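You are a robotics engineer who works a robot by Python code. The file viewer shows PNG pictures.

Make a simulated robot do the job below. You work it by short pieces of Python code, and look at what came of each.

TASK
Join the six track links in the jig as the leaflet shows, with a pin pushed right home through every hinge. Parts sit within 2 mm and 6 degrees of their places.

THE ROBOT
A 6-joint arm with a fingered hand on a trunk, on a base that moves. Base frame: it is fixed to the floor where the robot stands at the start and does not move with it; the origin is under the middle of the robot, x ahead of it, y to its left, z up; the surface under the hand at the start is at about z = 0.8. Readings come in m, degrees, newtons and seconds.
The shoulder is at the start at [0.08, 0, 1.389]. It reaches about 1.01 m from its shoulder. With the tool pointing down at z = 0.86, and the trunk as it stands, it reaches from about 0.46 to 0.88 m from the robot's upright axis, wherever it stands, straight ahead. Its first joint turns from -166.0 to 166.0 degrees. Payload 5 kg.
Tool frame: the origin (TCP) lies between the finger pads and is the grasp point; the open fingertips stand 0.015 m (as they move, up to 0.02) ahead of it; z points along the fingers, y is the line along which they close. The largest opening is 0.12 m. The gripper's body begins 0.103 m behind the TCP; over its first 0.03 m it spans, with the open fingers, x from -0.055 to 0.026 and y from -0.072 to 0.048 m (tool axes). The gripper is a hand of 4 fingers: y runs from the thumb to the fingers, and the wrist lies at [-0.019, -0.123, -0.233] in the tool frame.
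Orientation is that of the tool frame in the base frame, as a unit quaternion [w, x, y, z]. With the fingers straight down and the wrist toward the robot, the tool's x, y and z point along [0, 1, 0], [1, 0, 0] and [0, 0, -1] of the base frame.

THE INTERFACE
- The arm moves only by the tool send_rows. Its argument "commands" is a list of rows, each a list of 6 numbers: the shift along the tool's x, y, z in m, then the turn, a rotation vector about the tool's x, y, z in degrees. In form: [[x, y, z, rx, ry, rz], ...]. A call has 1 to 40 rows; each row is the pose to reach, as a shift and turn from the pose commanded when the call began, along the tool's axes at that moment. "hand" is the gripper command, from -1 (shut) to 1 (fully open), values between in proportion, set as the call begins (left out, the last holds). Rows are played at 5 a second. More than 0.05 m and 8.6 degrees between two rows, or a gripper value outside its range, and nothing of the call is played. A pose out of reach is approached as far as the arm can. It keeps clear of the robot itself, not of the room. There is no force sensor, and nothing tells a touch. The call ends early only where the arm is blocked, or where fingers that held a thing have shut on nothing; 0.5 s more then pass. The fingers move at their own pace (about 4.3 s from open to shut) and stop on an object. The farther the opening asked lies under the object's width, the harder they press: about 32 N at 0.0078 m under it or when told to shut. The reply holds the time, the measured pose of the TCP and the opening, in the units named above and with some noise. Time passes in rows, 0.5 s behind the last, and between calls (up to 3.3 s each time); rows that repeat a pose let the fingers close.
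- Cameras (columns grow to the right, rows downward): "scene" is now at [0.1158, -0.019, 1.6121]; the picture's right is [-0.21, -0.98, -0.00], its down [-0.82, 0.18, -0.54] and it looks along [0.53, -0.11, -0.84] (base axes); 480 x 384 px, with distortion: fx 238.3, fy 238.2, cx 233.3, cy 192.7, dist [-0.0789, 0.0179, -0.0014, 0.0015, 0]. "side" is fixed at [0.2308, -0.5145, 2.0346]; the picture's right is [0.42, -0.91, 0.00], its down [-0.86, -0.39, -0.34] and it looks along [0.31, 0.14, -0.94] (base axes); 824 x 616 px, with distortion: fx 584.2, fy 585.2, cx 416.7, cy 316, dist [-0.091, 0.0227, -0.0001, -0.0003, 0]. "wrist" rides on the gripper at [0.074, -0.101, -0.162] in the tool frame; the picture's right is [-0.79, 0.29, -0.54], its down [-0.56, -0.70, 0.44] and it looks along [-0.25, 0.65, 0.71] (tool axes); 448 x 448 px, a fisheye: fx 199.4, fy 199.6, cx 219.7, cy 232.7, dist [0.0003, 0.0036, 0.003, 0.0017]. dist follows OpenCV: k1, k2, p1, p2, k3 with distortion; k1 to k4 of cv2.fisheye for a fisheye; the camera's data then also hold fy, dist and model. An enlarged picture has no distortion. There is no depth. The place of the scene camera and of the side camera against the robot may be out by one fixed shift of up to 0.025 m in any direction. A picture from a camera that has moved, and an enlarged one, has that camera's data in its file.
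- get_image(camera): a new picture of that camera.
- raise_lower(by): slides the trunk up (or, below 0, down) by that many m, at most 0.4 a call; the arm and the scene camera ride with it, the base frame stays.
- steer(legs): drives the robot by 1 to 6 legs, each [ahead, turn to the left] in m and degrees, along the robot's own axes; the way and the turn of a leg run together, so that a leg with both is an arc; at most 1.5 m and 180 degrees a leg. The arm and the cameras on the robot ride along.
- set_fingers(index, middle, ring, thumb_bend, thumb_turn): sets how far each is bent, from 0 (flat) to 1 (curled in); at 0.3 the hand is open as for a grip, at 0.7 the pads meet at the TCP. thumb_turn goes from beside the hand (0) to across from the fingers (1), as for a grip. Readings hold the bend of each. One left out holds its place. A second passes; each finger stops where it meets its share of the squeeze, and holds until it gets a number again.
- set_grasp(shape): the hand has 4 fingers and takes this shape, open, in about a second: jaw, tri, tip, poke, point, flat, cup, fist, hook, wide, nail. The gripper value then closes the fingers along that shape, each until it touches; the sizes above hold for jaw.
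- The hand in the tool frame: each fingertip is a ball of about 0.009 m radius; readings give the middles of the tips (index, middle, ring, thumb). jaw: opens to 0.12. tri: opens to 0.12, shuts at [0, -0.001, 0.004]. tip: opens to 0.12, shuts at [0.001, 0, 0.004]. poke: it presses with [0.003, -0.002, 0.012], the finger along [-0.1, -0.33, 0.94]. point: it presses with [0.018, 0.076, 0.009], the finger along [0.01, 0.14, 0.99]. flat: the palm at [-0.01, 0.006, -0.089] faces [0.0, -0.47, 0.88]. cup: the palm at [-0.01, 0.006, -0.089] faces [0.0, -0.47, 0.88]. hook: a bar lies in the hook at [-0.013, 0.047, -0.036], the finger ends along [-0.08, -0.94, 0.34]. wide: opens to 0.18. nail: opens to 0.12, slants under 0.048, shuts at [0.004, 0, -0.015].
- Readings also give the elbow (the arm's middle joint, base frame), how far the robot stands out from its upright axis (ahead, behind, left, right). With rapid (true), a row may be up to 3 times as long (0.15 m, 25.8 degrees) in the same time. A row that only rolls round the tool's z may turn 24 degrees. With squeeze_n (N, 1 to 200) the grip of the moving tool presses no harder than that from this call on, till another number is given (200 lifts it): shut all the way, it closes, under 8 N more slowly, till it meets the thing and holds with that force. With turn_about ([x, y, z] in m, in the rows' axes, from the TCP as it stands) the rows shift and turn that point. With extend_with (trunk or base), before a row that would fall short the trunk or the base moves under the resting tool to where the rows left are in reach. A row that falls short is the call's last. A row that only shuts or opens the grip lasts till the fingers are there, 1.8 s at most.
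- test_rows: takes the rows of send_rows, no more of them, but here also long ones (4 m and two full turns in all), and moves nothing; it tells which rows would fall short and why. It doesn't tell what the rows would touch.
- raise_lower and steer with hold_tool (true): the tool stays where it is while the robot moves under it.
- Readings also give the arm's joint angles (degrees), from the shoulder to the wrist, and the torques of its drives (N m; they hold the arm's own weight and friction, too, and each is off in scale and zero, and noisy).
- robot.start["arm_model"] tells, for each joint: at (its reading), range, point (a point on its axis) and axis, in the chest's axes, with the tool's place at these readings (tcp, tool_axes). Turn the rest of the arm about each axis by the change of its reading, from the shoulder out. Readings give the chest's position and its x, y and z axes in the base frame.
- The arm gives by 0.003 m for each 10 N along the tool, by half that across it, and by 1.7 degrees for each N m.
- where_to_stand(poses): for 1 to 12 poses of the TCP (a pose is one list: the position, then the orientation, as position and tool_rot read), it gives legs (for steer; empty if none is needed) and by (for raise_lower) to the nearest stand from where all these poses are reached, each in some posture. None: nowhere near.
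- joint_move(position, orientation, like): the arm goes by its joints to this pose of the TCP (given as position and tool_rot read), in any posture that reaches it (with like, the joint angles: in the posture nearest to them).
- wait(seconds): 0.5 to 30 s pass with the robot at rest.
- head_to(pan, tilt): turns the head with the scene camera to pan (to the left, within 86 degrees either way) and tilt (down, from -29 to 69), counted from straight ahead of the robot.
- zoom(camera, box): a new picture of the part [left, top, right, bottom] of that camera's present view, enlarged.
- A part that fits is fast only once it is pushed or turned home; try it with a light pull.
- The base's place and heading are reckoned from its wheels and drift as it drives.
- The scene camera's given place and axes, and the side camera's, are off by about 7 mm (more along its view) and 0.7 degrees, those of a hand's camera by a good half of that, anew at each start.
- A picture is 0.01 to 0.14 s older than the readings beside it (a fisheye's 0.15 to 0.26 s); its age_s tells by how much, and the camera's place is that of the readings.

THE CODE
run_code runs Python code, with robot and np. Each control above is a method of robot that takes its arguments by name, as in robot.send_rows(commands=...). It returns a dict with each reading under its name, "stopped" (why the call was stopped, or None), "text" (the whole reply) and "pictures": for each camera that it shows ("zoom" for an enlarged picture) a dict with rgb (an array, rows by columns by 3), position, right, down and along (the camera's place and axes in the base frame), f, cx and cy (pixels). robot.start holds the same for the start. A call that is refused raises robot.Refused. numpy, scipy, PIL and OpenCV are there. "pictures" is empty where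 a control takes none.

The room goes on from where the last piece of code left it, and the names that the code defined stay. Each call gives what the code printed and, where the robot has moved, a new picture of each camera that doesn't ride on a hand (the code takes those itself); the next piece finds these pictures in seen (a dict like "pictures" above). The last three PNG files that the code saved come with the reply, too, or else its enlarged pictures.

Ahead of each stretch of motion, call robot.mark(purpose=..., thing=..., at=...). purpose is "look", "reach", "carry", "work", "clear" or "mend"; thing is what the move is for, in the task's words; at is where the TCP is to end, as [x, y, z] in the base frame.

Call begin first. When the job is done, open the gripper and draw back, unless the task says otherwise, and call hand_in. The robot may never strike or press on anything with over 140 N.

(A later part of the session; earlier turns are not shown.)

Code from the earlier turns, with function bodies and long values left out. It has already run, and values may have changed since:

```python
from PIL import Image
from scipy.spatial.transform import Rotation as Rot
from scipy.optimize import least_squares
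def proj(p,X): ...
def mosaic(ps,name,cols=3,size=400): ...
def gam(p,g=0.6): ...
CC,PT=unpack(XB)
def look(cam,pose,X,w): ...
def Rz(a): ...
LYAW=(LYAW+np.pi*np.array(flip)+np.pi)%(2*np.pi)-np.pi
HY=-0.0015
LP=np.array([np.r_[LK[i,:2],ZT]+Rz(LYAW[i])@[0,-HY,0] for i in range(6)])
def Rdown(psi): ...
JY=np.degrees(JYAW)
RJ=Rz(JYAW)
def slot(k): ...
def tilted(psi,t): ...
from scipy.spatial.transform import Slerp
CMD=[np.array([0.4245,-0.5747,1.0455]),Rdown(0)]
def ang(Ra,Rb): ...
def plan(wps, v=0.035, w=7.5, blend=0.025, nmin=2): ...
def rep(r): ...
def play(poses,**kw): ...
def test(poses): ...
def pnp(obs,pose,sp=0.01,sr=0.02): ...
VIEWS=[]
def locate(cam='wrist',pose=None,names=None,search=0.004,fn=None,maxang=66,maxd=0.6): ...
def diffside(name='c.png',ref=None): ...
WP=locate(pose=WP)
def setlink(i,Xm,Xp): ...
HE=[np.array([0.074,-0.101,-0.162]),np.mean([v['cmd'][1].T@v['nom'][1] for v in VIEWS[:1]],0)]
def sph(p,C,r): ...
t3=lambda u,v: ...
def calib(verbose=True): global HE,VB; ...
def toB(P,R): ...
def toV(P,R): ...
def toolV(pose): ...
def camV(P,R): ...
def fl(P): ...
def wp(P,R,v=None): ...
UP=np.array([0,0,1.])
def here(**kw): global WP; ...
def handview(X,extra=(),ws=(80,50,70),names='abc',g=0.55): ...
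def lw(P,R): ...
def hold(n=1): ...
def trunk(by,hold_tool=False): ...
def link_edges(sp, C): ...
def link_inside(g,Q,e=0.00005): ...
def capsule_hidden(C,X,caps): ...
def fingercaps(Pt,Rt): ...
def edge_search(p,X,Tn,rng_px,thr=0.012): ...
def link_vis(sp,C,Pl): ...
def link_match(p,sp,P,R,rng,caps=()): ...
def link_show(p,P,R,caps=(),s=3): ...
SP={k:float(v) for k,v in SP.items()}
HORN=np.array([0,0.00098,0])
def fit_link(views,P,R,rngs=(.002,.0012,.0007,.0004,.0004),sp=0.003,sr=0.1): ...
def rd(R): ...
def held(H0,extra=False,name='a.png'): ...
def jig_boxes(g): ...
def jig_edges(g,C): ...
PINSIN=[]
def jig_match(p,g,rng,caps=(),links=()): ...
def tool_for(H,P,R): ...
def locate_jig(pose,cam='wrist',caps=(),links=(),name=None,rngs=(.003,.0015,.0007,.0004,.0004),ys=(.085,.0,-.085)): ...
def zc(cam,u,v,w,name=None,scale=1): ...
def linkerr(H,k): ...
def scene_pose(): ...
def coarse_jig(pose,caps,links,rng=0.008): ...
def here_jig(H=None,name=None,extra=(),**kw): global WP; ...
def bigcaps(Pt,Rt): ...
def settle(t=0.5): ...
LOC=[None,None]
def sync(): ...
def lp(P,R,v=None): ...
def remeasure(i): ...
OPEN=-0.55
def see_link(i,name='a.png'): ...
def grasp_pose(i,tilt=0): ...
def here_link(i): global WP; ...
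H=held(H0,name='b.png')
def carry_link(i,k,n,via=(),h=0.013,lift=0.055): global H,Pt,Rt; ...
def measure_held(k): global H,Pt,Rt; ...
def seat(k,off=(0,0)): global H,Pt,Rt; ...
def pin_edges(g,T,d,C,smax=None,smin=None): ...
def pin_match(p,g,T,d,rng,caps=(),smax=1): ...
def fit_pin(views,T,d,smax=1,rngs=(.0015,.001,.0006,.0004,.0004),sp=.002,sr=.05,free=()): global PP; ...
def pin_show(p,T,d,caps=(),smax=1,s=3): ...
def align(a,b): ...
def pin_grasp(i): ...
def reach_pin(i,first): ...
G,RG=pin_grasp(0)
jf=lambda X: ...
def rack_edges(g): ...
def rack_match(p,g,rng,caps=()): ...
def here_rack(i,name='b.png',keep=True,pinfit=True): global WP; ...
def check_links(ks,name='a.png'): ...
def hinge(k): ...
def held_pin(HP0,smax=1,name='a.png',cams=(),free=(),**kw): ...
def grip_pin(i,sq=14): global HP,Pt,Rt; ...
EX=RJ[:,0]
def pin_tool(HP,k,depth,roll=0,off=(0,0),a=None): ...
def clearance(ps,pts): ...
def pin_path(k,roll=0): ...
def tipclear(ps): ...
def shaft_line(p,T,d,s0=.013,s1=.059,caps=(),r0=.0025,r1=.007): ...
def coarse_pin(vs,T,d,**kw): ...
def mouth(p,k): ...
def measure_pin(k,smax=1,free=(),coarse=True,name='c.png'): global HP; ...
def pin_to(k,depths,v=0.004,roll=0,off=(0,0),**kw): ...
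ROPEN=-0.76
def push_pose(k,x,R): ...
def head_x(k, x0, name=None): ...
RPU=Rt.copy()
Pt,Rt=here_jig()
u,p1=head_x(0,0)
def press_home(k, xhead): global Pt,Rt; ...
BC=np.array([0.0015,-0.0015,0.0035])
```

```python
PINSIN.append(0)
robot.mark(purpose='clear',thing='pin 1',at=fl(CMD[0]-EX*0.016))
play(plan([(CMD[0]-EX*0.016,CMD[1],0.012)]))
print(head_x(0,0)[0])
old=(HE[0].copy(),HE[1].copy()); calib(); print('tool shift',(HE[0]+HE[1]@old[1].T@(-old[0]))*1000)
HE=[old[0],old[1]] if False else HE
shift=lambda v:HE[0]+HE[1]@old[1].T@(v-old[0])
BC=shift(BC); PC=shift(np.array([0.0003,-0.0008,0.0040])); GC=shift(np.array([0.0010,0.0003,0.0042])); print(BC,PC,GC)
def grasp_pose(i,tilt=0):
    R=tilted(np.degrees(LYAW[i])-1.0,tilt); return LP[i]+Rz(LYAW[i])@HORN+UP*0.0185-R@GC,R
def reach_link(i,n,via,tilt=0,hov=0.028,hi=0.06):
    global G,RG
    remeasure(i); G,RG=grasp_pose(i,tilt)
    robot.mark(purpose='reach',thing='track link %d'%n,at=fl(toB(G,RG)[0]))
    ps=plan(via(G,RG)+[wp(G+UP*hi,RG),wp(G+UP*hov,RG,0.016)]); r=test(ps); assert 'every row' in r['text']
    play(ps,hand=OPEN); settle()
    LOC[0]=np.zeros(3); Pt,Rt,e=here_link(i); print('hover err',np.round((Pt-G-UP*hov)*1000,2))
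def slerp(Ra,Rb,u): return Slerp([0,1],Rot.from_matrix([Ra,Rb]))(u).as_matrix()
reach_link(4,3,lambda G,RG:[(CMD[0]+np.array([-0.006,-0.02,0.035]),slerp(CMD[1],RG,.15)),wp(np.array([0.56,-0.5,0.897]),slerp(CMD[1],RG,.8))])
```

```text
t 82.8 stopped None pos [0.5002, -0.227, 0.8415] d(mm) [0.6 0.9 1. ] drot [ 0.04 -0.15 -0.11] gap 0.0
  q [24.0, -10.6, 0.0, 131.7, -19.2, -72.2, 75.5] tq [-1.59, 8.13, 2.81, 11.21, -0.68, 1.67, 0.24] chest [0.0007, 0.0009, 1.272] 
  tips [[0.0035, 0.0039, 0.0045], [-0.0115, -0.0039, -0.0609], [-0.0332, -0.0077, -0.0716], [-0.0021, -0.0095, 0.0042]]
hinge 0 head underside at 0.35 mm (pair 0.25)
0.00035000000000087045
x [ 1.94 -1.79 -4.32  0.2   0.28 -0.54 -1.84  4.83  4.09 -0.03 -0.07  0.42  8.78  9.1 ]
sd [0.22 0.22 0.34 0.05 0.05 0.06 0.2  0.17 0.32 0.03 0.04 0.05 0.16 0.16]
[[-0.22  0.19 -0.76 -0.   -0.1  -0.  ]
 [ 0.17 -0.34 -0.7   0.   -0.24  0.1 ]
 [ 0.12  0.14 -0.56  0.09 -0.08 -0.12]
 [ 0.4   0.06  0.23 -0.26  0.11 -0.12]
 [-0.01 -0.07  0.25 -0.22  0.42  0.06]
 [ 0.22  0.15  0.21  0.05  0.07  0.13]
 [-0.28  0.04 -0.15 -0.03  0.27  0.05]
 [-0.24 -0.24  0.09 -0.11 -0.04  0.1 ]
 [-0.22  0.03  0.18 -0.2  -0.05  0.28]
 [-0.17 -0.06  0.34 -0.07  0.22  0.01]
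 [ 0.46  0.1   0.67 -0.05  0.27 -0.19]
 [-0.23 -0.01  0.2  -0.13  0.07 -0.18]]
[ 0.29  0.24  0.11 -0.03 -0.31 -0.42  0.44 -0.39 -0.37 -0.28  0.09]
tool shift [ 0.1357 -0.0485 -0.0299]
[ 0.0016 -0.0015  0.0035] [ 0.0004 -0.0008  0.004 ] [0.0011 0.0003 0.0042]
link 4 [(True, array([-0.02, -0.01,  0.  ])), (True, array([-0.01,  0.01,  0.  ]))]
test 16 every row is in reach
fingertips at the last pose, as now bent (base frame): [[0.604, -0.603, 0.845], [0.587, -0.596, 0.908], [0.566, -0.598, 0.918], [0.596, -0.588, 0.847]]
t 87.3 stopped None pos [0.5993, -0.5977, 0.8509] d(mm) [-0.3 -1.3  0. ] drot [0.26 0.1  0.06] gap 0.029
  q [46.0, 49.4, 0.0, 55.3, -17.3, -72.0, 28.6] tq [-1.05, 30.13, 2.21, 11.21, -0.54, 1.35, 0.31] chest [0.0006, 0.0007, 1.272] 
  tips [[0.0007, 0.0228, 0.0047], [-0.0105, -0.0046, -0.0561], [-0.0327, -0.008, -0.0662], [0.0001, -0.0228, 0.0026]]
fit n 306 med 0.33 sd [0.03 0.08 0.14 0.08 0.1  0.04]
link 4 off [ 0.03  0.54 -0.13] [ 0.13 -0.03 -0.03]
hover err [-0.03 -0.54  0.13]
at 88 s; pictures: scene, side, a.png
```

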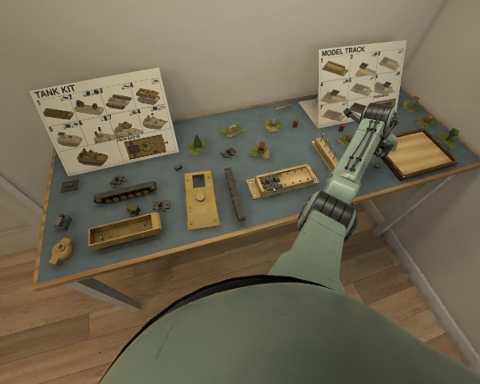

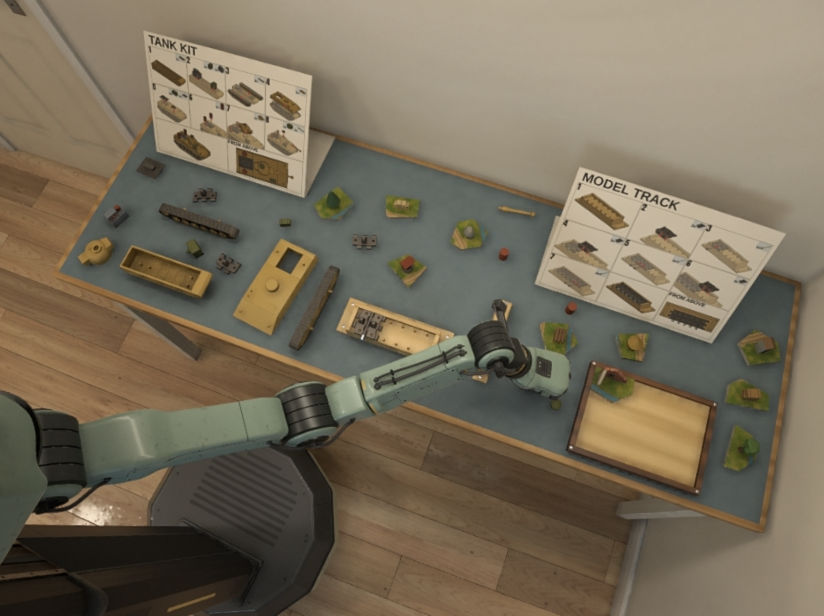

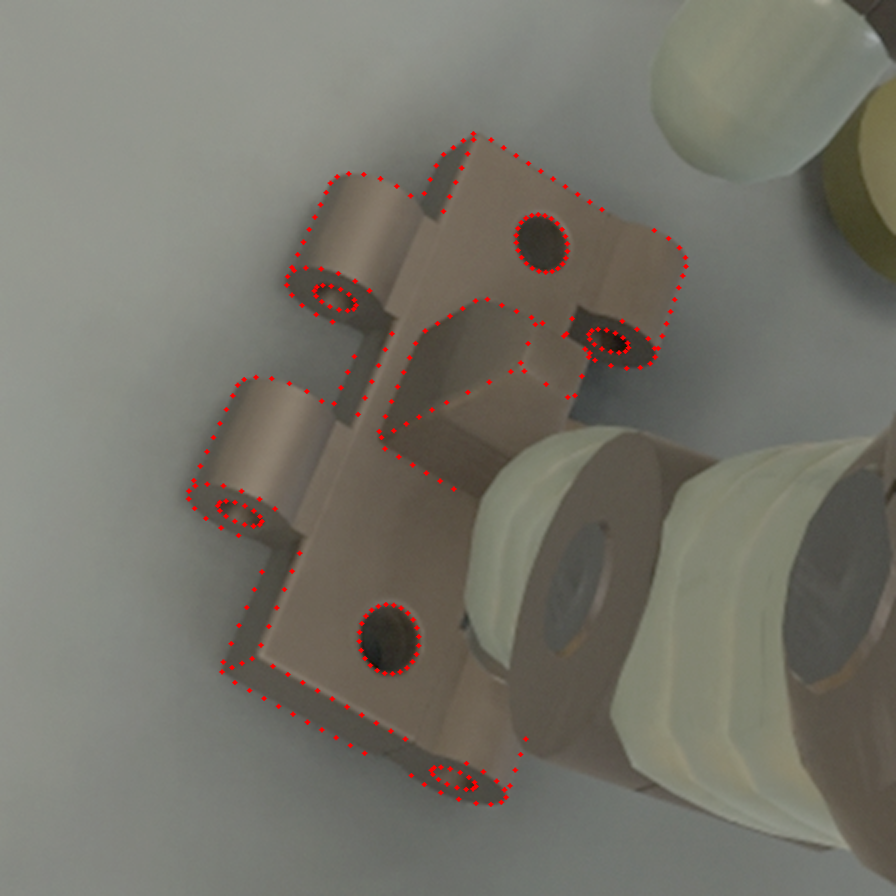

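```python
def grip_link(i):
    global H,WP
    sync(); play(plan([lp(G,RG,0.009)])); r=play(hold(),hand=-1,squeeze_n=14)
    WP=camV(G,RG); H=held((RG.T@(LP[i]-G),RG.T@Rz(LYAW[i])),name='c.png')
    assert 0.006<r['finger_gap']<0.013 and ang(H[1],RG.T@Rz(LYAW[i]))<7
_bc=bigcaps
def bigcaps(Pt,Rt):
    c=camV(Pt,Rt); o=_bc(Pt,Rt); return o+[(c[0],c[0]-c[1][:,2]*.03,.022,.022)]
grip_link(4)
carry_link(4,2,3,via=[wp(np.array([0.565,-0.49,0.9]),slerp(CMD[1],Rdown(JY),.35))])
```

```text
t 89.2 stopped None pos [0.5976, -0.5952, 0.8241] d(mm) [-2.1  0.7  1.4] drot [0.14 0.08 0.06] gap 0.0291
  q [46.0, 48.6, 0.0, 52.2, -17.8, -68.2, 29.9] tq [-1.52, 29.34, 2.46, 11.87, -0.5, 1.18, 0.3] chest [0.0004, 0.0008, 1.272] 
  tips [[0.0007, 0.0228, 0.0047], [-0.0105, -0.0046, -0.0561], [-0.0327, -0.008, -0.0662], [0.0001, -0.0228, 0.0026]]
t 91.1 stopped None pos [0.5981, -0.5951, 0.8238] d(mm) [-1.6  0.8  1.1] drot [ 0.16 -0.03  0.06] gap 0.006
  q [46.0, 48.6, 0.0, 52.1, -17.8, -68.1, 30.0] tq [-1.04, 29.01, 2.89, 10.43, -0.51, 0.83, 0.19] chest [0.0005, 0.001, 1.272] 
  tips [[0.0018, 0.0098, 0.0046], [-0.0106, -0.0042, -0.0621], [-0.0334, -0.0085, -0.0722], [-0.0005, -0.0148, 0.0029]]
fit n 133 med 0.6 sd [0.08 0.12 0.27 0.23 0.16 0.11]
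in hand [ 1.29 -0.58 18.85] change [ 1.15 -0.85 -3.83] [-8.29 -3.51 -5.3 ]
Traceback (most recent call last):
  File "code58", line 10, in <module>
    grip_link(4)
    ~~~~~~~~~^^^
  File "code58", line 6, in grip_link
    assert 0.006<r['finger_gap']<0.013 and ang(H[1],RG.T@Rz(LYAW[i]))<7
           ^^^^^^^^^^^^^^^^^^^^^^^^^^^^^^^^^^^^^^^^^^^^^^^^^^^^^^^^^^^^
AssertionError
at 91 s; pictures: scene, side, c.png
```

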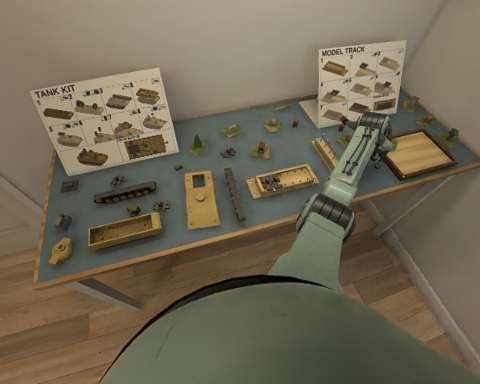

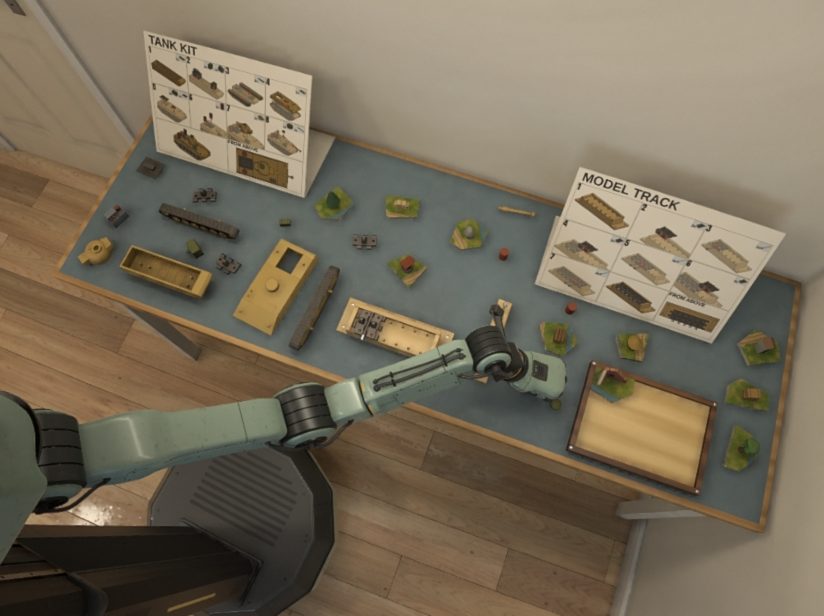

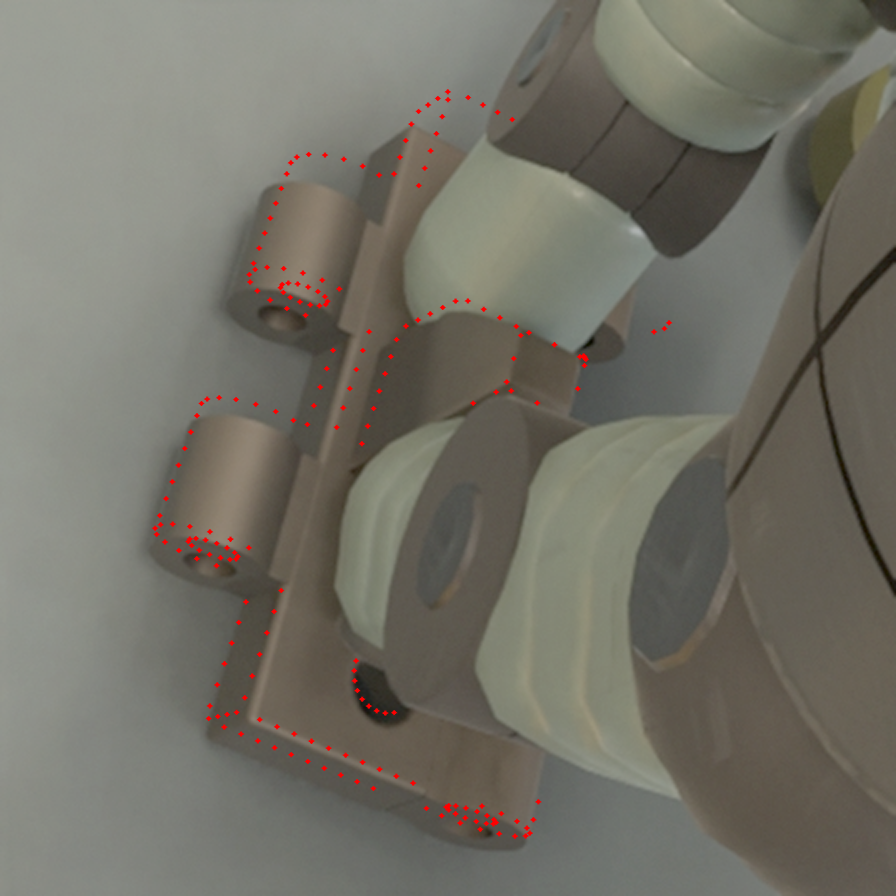

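```python
import io,contextlib
def link_score(p,P,R,caps):
    q,nv,ok,w=link_match(p,SP,P,R,.0004,caps); X=P+link_edges(SP,R.T@(p['position']-P))[0]@R.T
    return float((w*(ok&(np.abs(((proj(p,X)-q)*nv).sum(1))<.7))).sum())
def held(H0,extra=False,name='a.png'):
    Pt,Rt=toolV(WP); caps=fingercaps(Pt,Rt); P,R=Pt+Rt@H0[0],Rt@H0[1]
    p=look('wrist',WP,P+R@[0,0,.008],66); c=[]
    for dy,yw in([(0,0),(-.0015,0),(.0015,0)] if not extra else [(dy,yw) for dy in(.0012,-.0005,-.002,-.0035) for yw in(0,3)]):
        with contextlib.redirect_stdout(io.StringIO()): Pn,Rn=fit_link([(p,caps)],P+Rt[:,1]*dy,Rz(np.radians(yw))@R,rngs=(.0015,.001,.0006,.0004,.0004),sr=.03)
        c.append((link_score(p,Pn,Rn,caps),Pn,Rn))
    print('scores',[round(x[0]) for x in c]); _,P,R=max(c,key=lambda x:x[0]); P,R=fit_link([(p,caps)],P,R,rngs=(.0004,))
    Image.fromarray(link_show(p,P,R,caps,2)).save(name)
    H=(Rt.T@(P-Pt),Rt.T@R); print('in hand',np.round(H[0]*1000,2),'change',np.round((H[0]-H0[0])*1000,2),rd(H[1]@H0[1].T)); return H
def grip_link(i):
    global H,WP
    sync(); play(plan([lp(G,RG,0.009)])); r=play(hold(),hand=-1,squeeze_n=14)
    WP=camV(G,RG); H=held((RG.T@(LP[i]-G),RG.T@Rz(LYAW[i])),True,name='c.png')
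    assert 0.004<r['finger_gap']<0.013 and ang(H[1],RG.T@Rz(LYAW[i]))<7
GC[1]=-0.001
H=held((RG.T@(LP[4]-G),RG.T@Rz(LYAW[4])),True,name='c.png'); assert ang(H[1],RG.T@Rz(LYAW[4]))<7
carry_link(4,2,3,via=[wp(np.array([0.565,-0.49,0.9]),slerp(CMD[1],Rdown(JY),.35))])
```

```text
scores [35, 32, 51, 43, 78, 152, 152, 152]
fit n 209 med 0.27 sd [0.03 0.06 0.11 0.1  0.09 0.05]
in hand [ 0.95 -1.78 23.49] change [ 0.8  -2.06  0.82] [ 0.1  -0.05 -5.84]
test 18 every row is in reach
fingertips at the last pose, as now bent (base frame): [[0.576, -0.264, 0.866], [0.56, -0.277, 0.933], [0.557, -0.298, 0.943], [0.551, -0.266, 0.868]]
t 95.0 stopped None pos [0.566, -0.2648, 0.8712] d(mm) [0.1 0.6 0.6] drot [ 0.21 -0.08  0.21] gap 0.0062
  q [38.0, 20.8, 0.0, 111.2, 21.4, -99.9, -26.4] tq [-1.12, 19.96, 2.49, 10.12, 0.79, 1.35, 0.26] chest [0.0007, 0.0009, 1.272] 
  tips [[0.0031, 0.0094, 0.0047], [-0.0108, -0.0034, -0.0697], [-0.033, -0.0053, -0.0781], [0.0013, -0.0142, 0.0034]]
coarse [15.2165  0.0004 -0.0003]
jig fit n 315 med 0.26 sd [0.29 0.15 0.17 0.03 0.08 0.02]
 toolV [ 0.5684 -0.2703  0.8668] err mm [ 0.43 -0.04  0.34] deg [-0.01  0.13  0.06]
scores [168, 168, 168]
fit n 217 med 0.24 sd [0.05 0.04 0.1  0.09 0.08 0.04]
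in hand [ 0.54 -2.43 23.02] change [-0.42 -0.65 -0.47] [ 1.01 -0.51  2.76]
link vs slot (mm, jig axes) [-0.32 -0.41 13.81] deg [-0.38  1.19 -2.7 ]
locate {'L0_0': 0.02, 'L0_1': 0.08, 'L1_0': 0.05, 'L1_1': 0.06, 'L2_0': 0.01, 'L2_1': 0.07, 'sj0': 0.17, 'sj1': 0.03} sd [0.54 0.58 0.53 0.03 0.05 0.02]
fit n 311 med 0.33 sd [0.06 0.04 0.11 0.11 0.09 0.04]
two cams [ 0.07 -0.61 13.08] [-0.46  1.06 -2.68]
fit n 246 med 0.32 sd [0.08 0.04 0.15 0.11 0.09 0.05]
neighbour [ 0.36  0.42 -0.32] [ 0.01  0.24 -0.09]
at 96 s; pictures: scene, side, c.png, b.png, a.png
```

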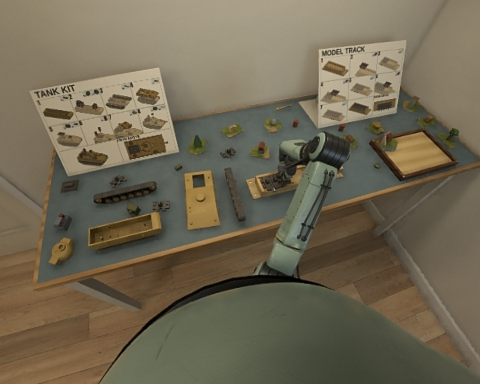

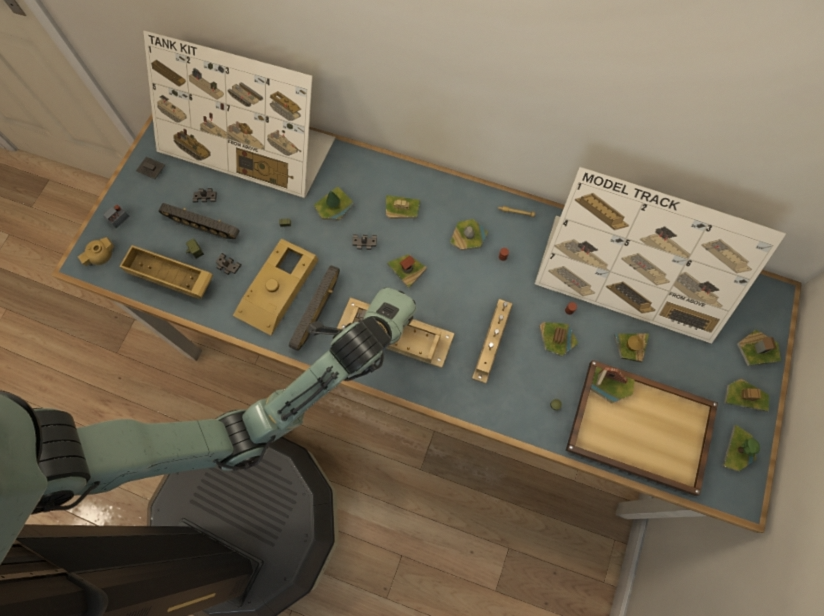

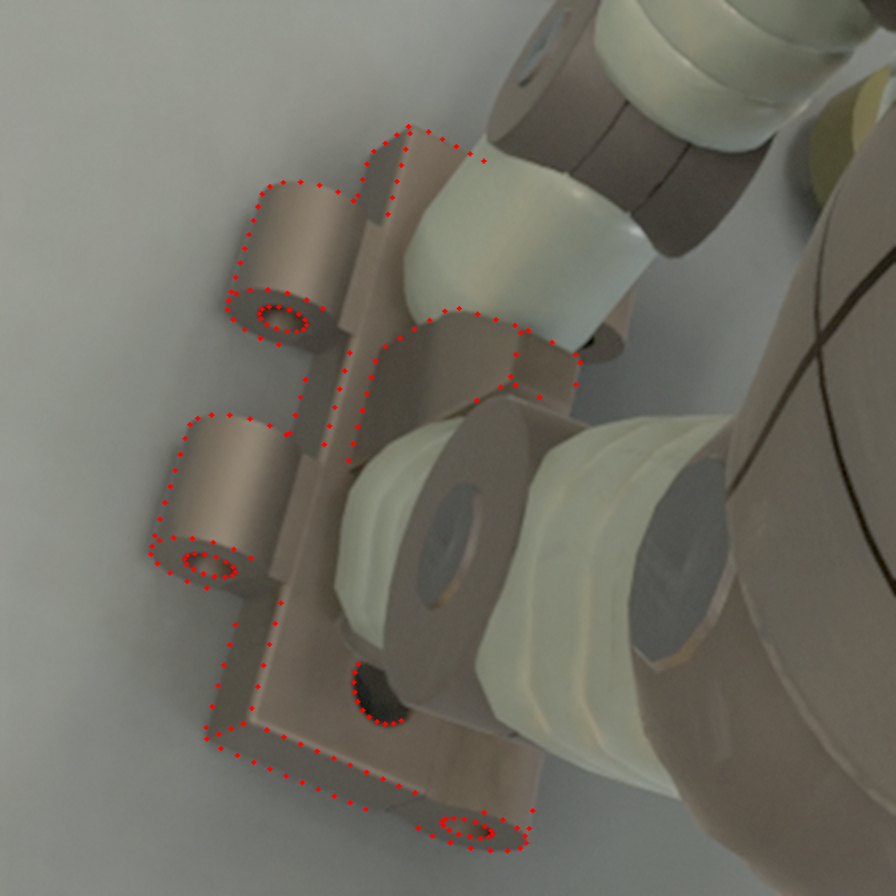

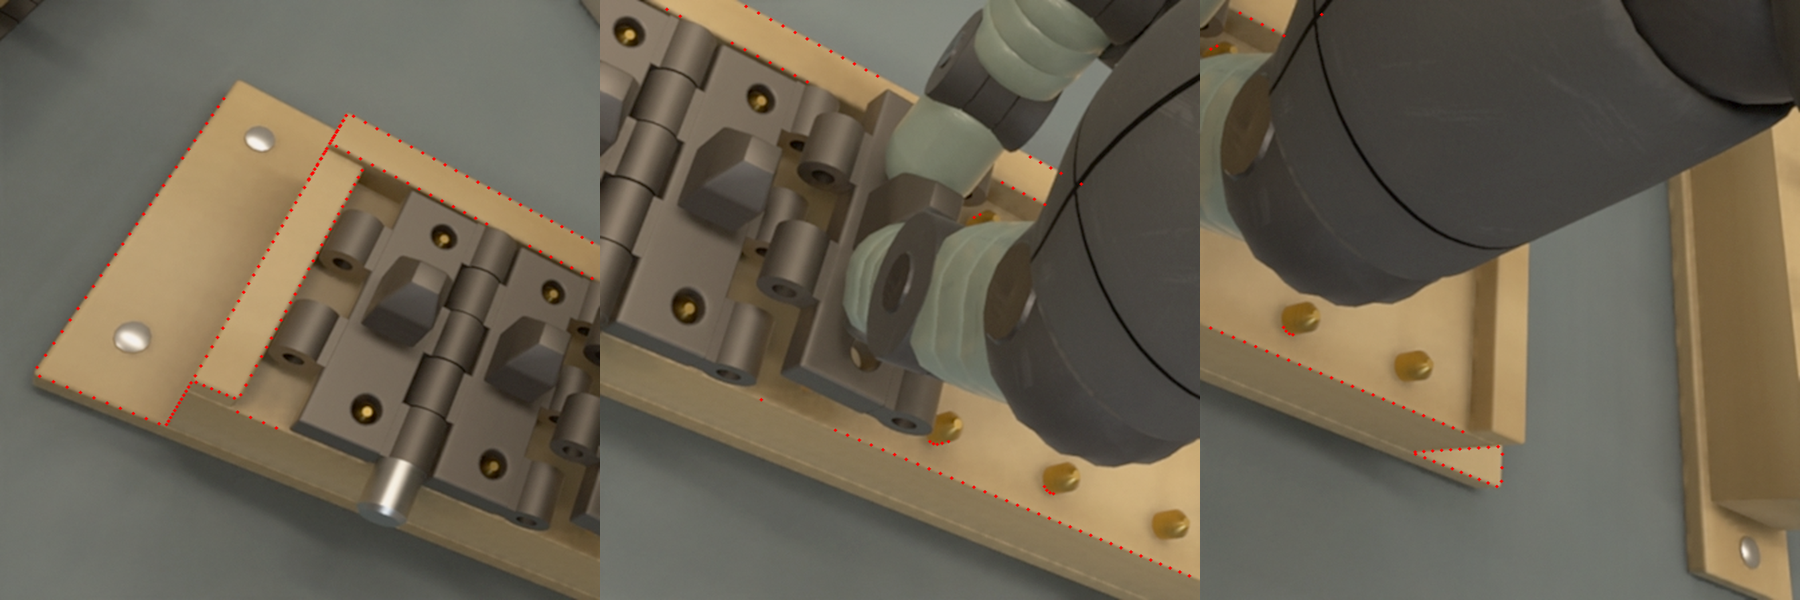

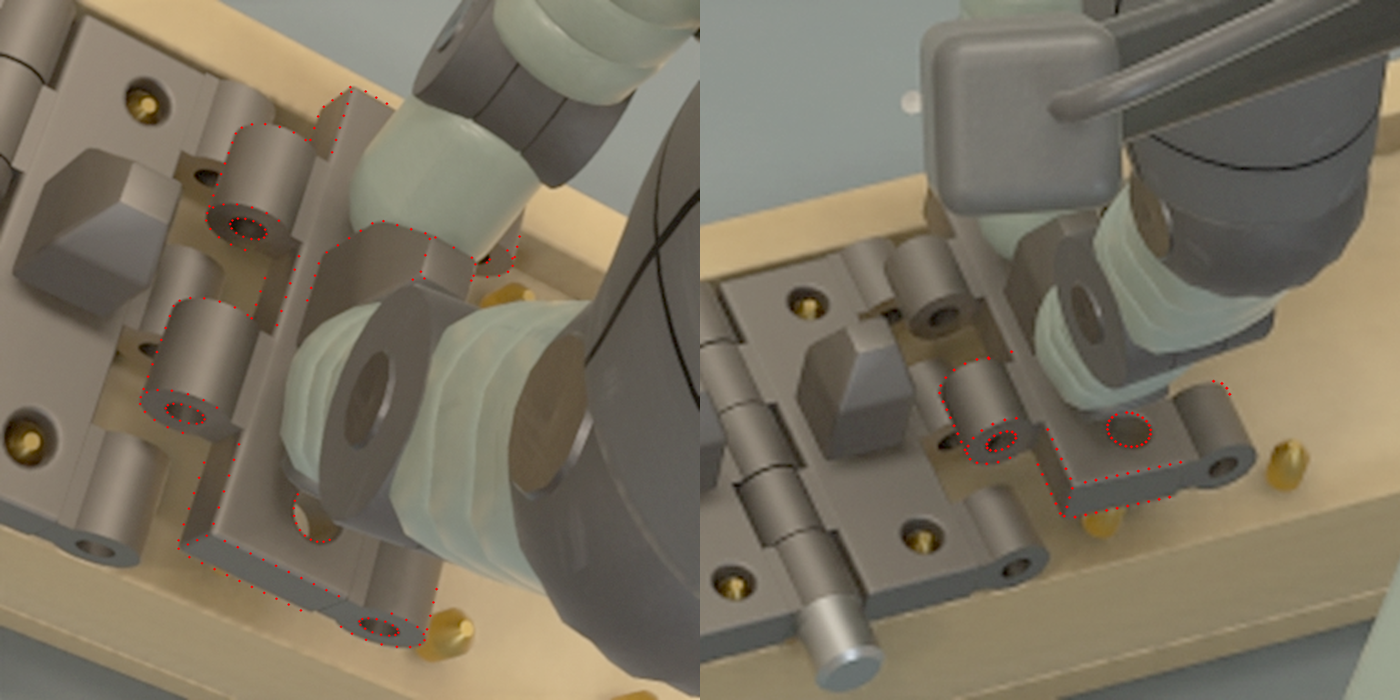

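```python
def square(k,off):
    sync(); GP,RP=tool_for(H,slot(k)+RJ@[off[0],off[1],0],RJ)
    play(plan([lp(GP+UP*0.0108,RP,0.003)],w=3)); settle(); measure_held(k)
    e=RJ.T@(Pt+Rt@H[0]-slot(k)); return np.hypot(e[0]-off[0],e[1]-off[1]),ang(Rt@H[1],RJ)
def seat(k,off=(0,0)):
    global H,Pt,Rt
    sync(); GP,RP=tool_for(H,slot(k)+RJ@[off[0],off[1],0],RJ)
    play(plan([lp(GP+UP*0.0102,RP,0.002),lp(GP-UP*0.0006,RP,0.003)],w=2)); settle()
    Pt,Rt=here_jig(H); VIEWS.pop(); H=held(H); linkerr(H,k)
e,a=square(2,(.00015,.00015)); assert e<0.001 and a<1.5
seat(2,(.00015,.00015))
```

```text
t 96.2 stopped None pos [0.5673, -0.2645, 0.8686] d(mm) [1.8 0.3 0.3] drot [-0.1   0.04 -0.2 ] gap 0.0062
  q [38.7, 20.5, 0.0, 110.8, 23.7, -99.5, -28.5] tq [-0.68, 19.64, 2.44, 10.0, 0.97, 1.43, 0.29] chest [0.0006, 0.0006, 1.272] 
  tips [[0.0031, 0.0094, 0.0047], [-0.0108, -0.0034, -0.0697], [-0.033, -0.0053, -0.0781], [0.0013, -0.0142, 0.0034]]
coarse [15.816   0.0004  0.0004]
jig fit n 324 med 0.27 sd [0.27 0.14 0.16 0.03 0.08 0.02]
 toolV [ 0.5682 -0.2691  0.8646] err mm [0.57 0.61 0.37] deg [-0.24  0.16 -0.26]
scores [164, 163, 164]
fit n 218 med 0.25 sd [0.06 0.04 0.1  0.1  0.08 0.04]
in hand [ 0.48 -2.17 23.48] change [ 0.1  -0.16 -0.28] [0.15 0.04 0.04]
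link vs slot (mm, jig axes) [ 0.17  0.81 11.11] deg [-0.18  0.19 -0.36]
locate {'L0_0': 0.0, 'L0_1': 0.11, 'L1_0': 0.05, 'L1_1': 0.05, 'L2_0': 0.05, 'L2_1': 0.05, 'sj0': 0.17, 'sj1': 0.05} sd [0.54 0.58 0.53 0.03 0.05 0.02]
fit n 342 med 0.49 sd [0.07 0.04 0.12 0.09 0.09 0.04]
two cams [ 0.48  0.6  10.54] [-0.11 -0.08 -0.31]
fit n 230 med 0.32 sd [0.1  0.04 0.16 0.11 0.09 0.06]
neighbour [ 0.39  0.43 -0.38] [-0.01  0.15 -0.1 ]
t 98.0 stopped None pos [0.5658, -0.2671, 0.8649] d(mm) [ 0.5 -1.8  7.7] drot [-0.37 -0.22  0.13] gap 0.0059
  q [39.0, 20.3, 0.0, 110.0, 24.1, -98.7, -29.5] tq [-1.46, 13.16, 2.4, 5.72, 0.42, -0.21, 0.12] chest [-0.0006, 0.0001, 1.2711] 
  tips [[0.0034, 0.0114, 0.005], [-0.0108, -0.0034, -0.0697], [-0.033, -0.0053, -0.0781], [0.0003, -0.0133, 0.0032]]
coarse [12.8829  0.0032 -0.001 ]
jig fit n 330 med 0.29 sd [0.29 0.15 0.17 0.03 0.08 0.02]
 toolV [ 0.5677 -0.2711  0.86  ] err mm [ 0.28 -0.9   6.86] deg [-0.33 -0.02 -0.08]
scores [132, 42, 131]
fit n 196 med 0.27 sd [0.06 0.05 0.1  0.12 0.09 0.06]
in hand [ 1.97 -1.92 23.61] change [ 1.67 -0.05 -0.45] [ 0.84  5.83 -1.18]
link vs slot (mm, jig axes) [-0.13  0.3   6.35] deg [5.75 0.25 1.46]
at 99 s; pictures: scene, side, b.png, a.png
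```

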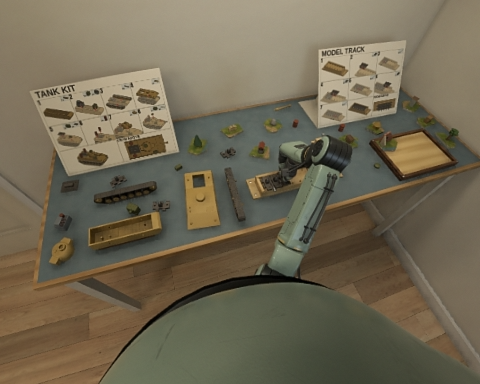

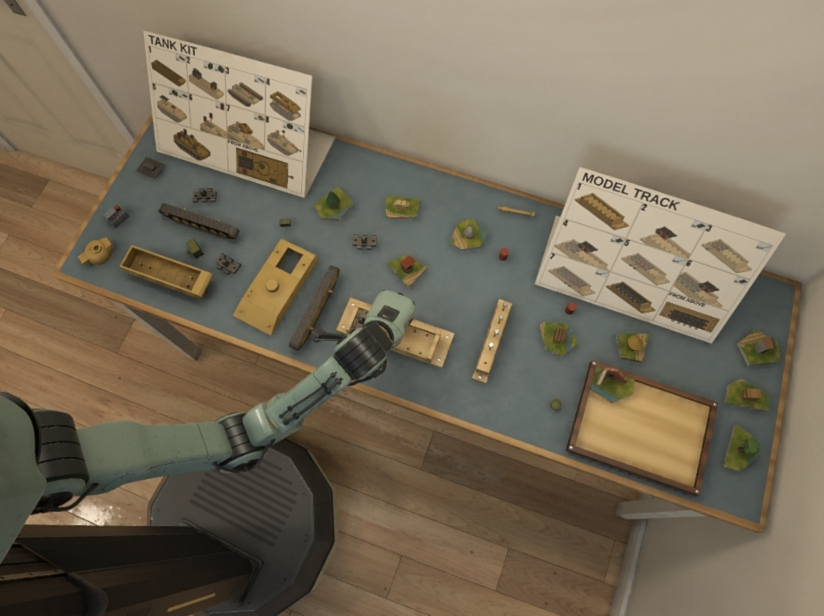

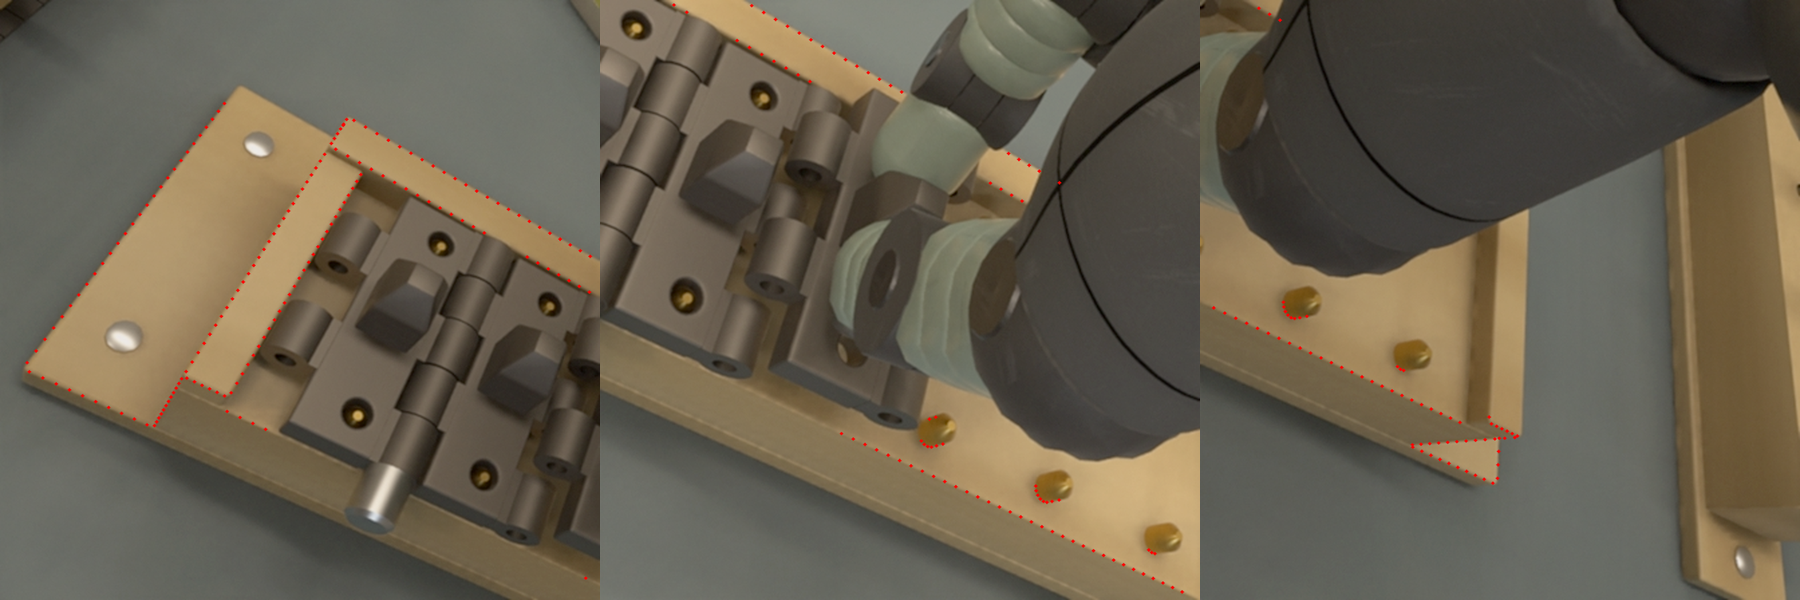

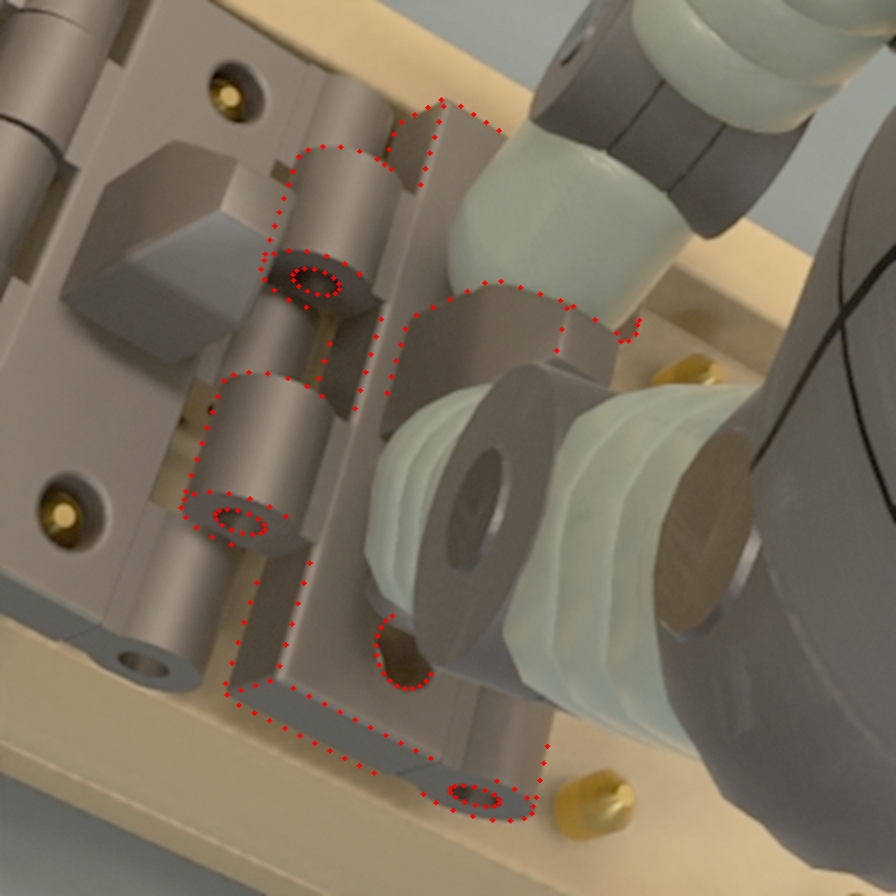

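```python
GP,RP=tool_for(H,slot(2)+RJ@[.0005,.0002,0],RJ)
robot.mark(purpose='mend',thing='track link 3',at=fl(lp(GP,RP)[0]))
play(plan([(CMD[0]+UP*0.0095,CMD[1],0.005),lp(GP+UP*0.0115,RP,0.003)],w=3)); settle(); measure_held(2)
def holes_from(p,k,zz=0.8377):
    out=[]
    for sx in(-1,1):
        X=slot(k)+RJ@[sx*.021,HY,0]; X[2]=zz; th=np.linspace(0,2*np.pi,40,endpoint=False); c=np.c_[np.cos(th),np.sin(th),0*th]; r_=[]
        for rad,rngs in((.00295,(.0007,.0004,.0003)),(.00082,(.0005,.0003))):
            Xc=X.copy()
            for rng in rngs:
                q,nv,ok,w=edge_search(p,Xc+c*rad,np.c_[-c[:,1],c[:,0],0*th],rng*p['f']/np.linalg.norm(X-p['position']))
                s=least_squares(lambda x:(((proj(p,Xc+[x[0],x[1],0]+c*(rad+x[2]))-q)*nv).sum(1)*w)[ok],np.zeros(3),x_scale=1e-3,loss='cauchy',f_scale=.5); Xc=Xc+[s.x[0],s.x[1],0]
            r_.append(np.round(RJ.T@(Xc-X)*1000,2)[:2])
        print('slot',k,'hole',r_[0],'peg',r_[1]); out.append(r_[0]-r_[1])
    return np.array(out)
p=look('wrist',WP,slot(1)+UP*.008,64); print(holes_from(p,1))
p=look('scene',CC['scene'],slot(1)+UP*.008,30); print(holes_from(p,1))
```

```text
t 100.1 stopped None pos [0.565, -0.2645, 0.8694] d(mm) [-0.3 -0.   0.5] drot [ 0.17 -0.05  0.24] gap 0.0059
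  q [36.7, 18.4, 0.0, 114.2, 19.0, -97.0, -30.1] tq [-0.61, 19.35, 2.41, 10.16, 0.81, 1.34, 0.27] chest [0.0013, -0.0001, 1.2705] 
  tips [[0.0028, 0.0101, 0.0049], [-0.0108, -0.0034, -0.0697], [-0.033, -0.0053, -0.0781], [0.0024, -0.0152, 0.0032]]
coarse [16.0007 -0.0003  0.0011]
jig fit n 343 med 0.26 sd [0.27 0.13 0.18 0.03 0.08 0.02]
 toolV [ 0.5674 -0.2686  0.865 ] err mm [-0.03  0.78  0.11] deg [0.03 0.08 0.16]
scores [165, 165, 166]
fit n 218 med 0.26 sd [0.06 0.05 0.09 0.09 0.07 0.04]
in hand [ 1.13 -2.43 23.09] change [-0.84 -0.51 -0.52] [ 0.11 -5.65  4.65]
link vs slot (mm, jig axes) [-0.64 -0.23 11.81] deg [-5.24  0.08 -4.4 ]
locate {'L0_0': 0.02, 'L0_1': 0.07, 'L1_0': 0.05, 'L1_1': 0.05, 'L2_0': 0.04, 'L2_1': 0.04, 'sj0': 0.22, 'sj1': 0.01} sd [0.54 0.57 0.53 0.03 0.05 0.02]
fit n 242 med 0.27 sd [0.06 0.05 0.09 0.09 0.07 0.04]
two cams [-0.65 -0.21 11.84] [-5.24  0.09 -4.41]
fit n 216 med 0.42 sd [0.12 0.07 0.19 0.12 0.1  0.07]
neighbour [ 0.51  0.28 -0.65] [-0.21  0.21 -0.13]
slot 1 hole [0.3  0.38] peg [0.06 0.14]
slot 1 hole [0.29 0.36] peg [-0.06  0.14]
[[0.24 0.24]
 [0.35 0.22]]
slot 1 hole [0.14 0.55] peg [-0.04  0.29]
slot 1 hole [0.24 0.59] peg [0.18 0.68]
[[ 0.18  0.26]
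 [ 0.06 -0.09]]
at 101 s; pictures: scene, side, b.png, a.png
```

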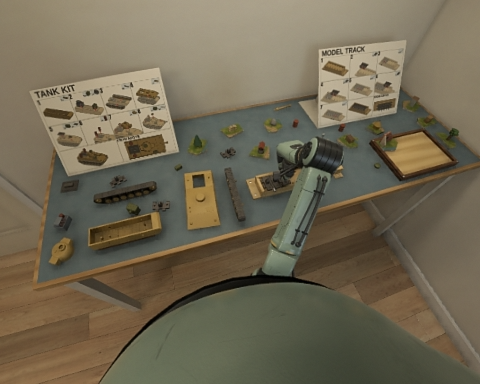

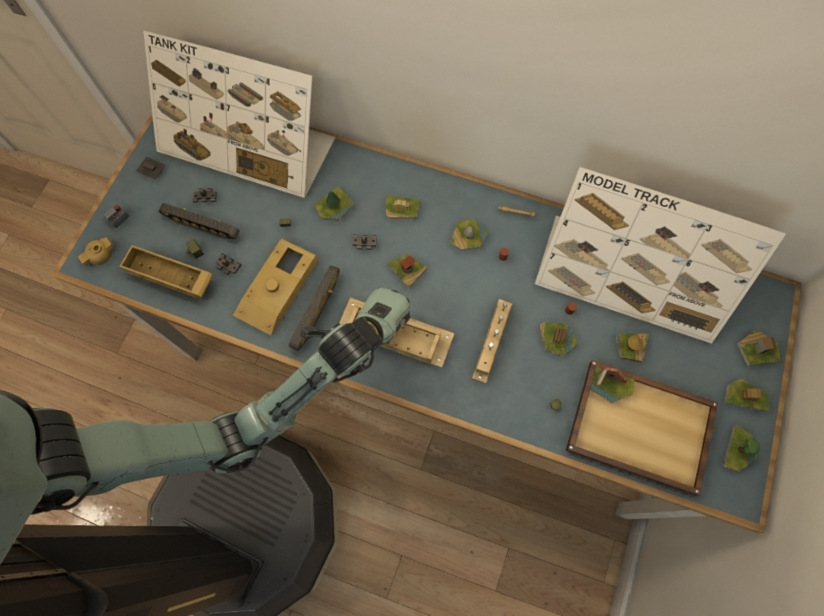

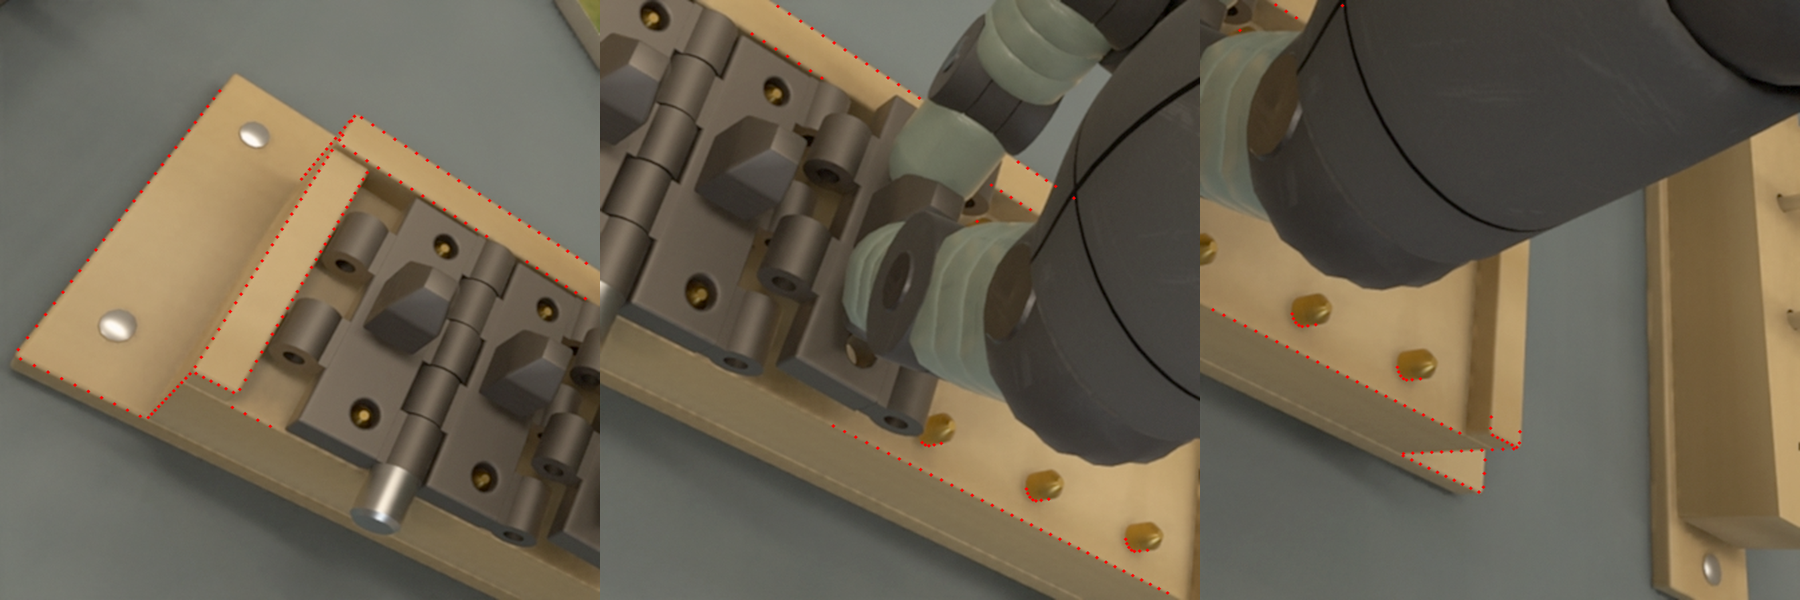

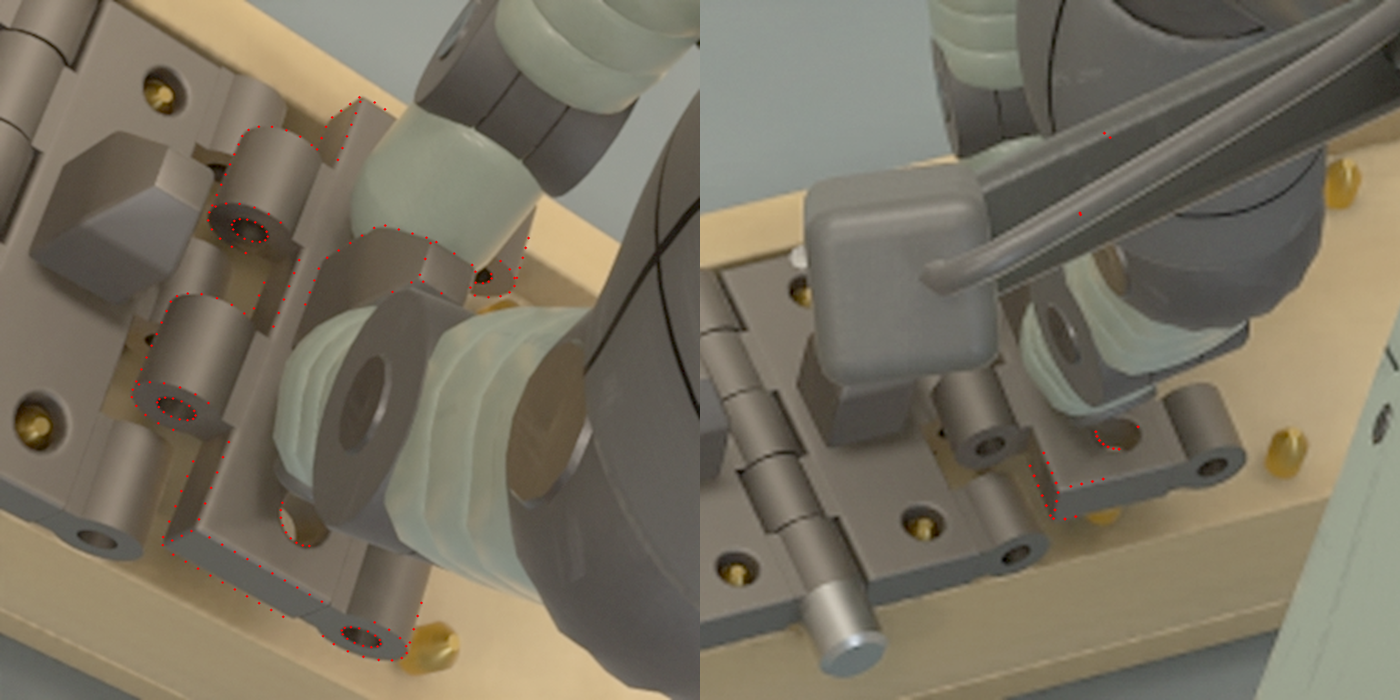

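```python
def measure_held(k,nb=True):
    global H,Pt,Rt,NB
    Pt,Rt=here_jig(H); H=held(H); linkerr(H,k)
    if nb: NB=holes_from(look('wrist',WP,slot(k-1)+UP*.008,64),k-1)
e,a=square(2,(.00025,.0002)); print(e,a)
```

```text
t 102.1 stopped None pos [0.5662, -0.2663, 0.8698] d(mm) [-0.1 -0.3  1.9] drot [ 0.06  0.1  -0.13] gap 0.0059
  q [39.5, 20.9, 0.0, 109.9, 26.0, -99.6, -31.9] tq [-1.39, 19.47, 2.64, 10.6, 0.81, 1.39, 0.34] chest [0.0012, 0.0, 1.2705] 
  tips [[0.0028, 0.0101, 0.0049], [-0.0108, -0.0034, -0.0697], [-0.033, -0.0053, -0.0781], [0.0024, -0.0152, 0.0032]]
coarse [16.2154  0.0004 -0.0003]
jig fit n 347 med 0.26 sd [0.29 0.14 0.16 0.03 0.08 0.02]
 toolV [ 0.5687 -0.2706  0.864 ] err mm [0.32 0.34 0.22] deg [-0.17  0.12 -0.2 ]
scores [169, 169, 169]
fit n 219 med 0.26 sd [0.06 0.04 0.09 0.1  0.07 0.04]
in hand [ 1.1  -2.39 23.16] change [-0.04  0.06  0.11] [-0.02  0.04  0.07]
link vs slot (mm, jig axes) [ 0.61 -0.38 10.8 ] deg [-0.15  0.03 -0.43]
slot 1 hole [0.3  0.36] peg [0.01 0.07]
slot 1 hole [0.33 0.33] peg [0.01 0.08]
0.0006826437432153991 0.45868291952779017
at 103 s; pictures: scene, side, a.png
```

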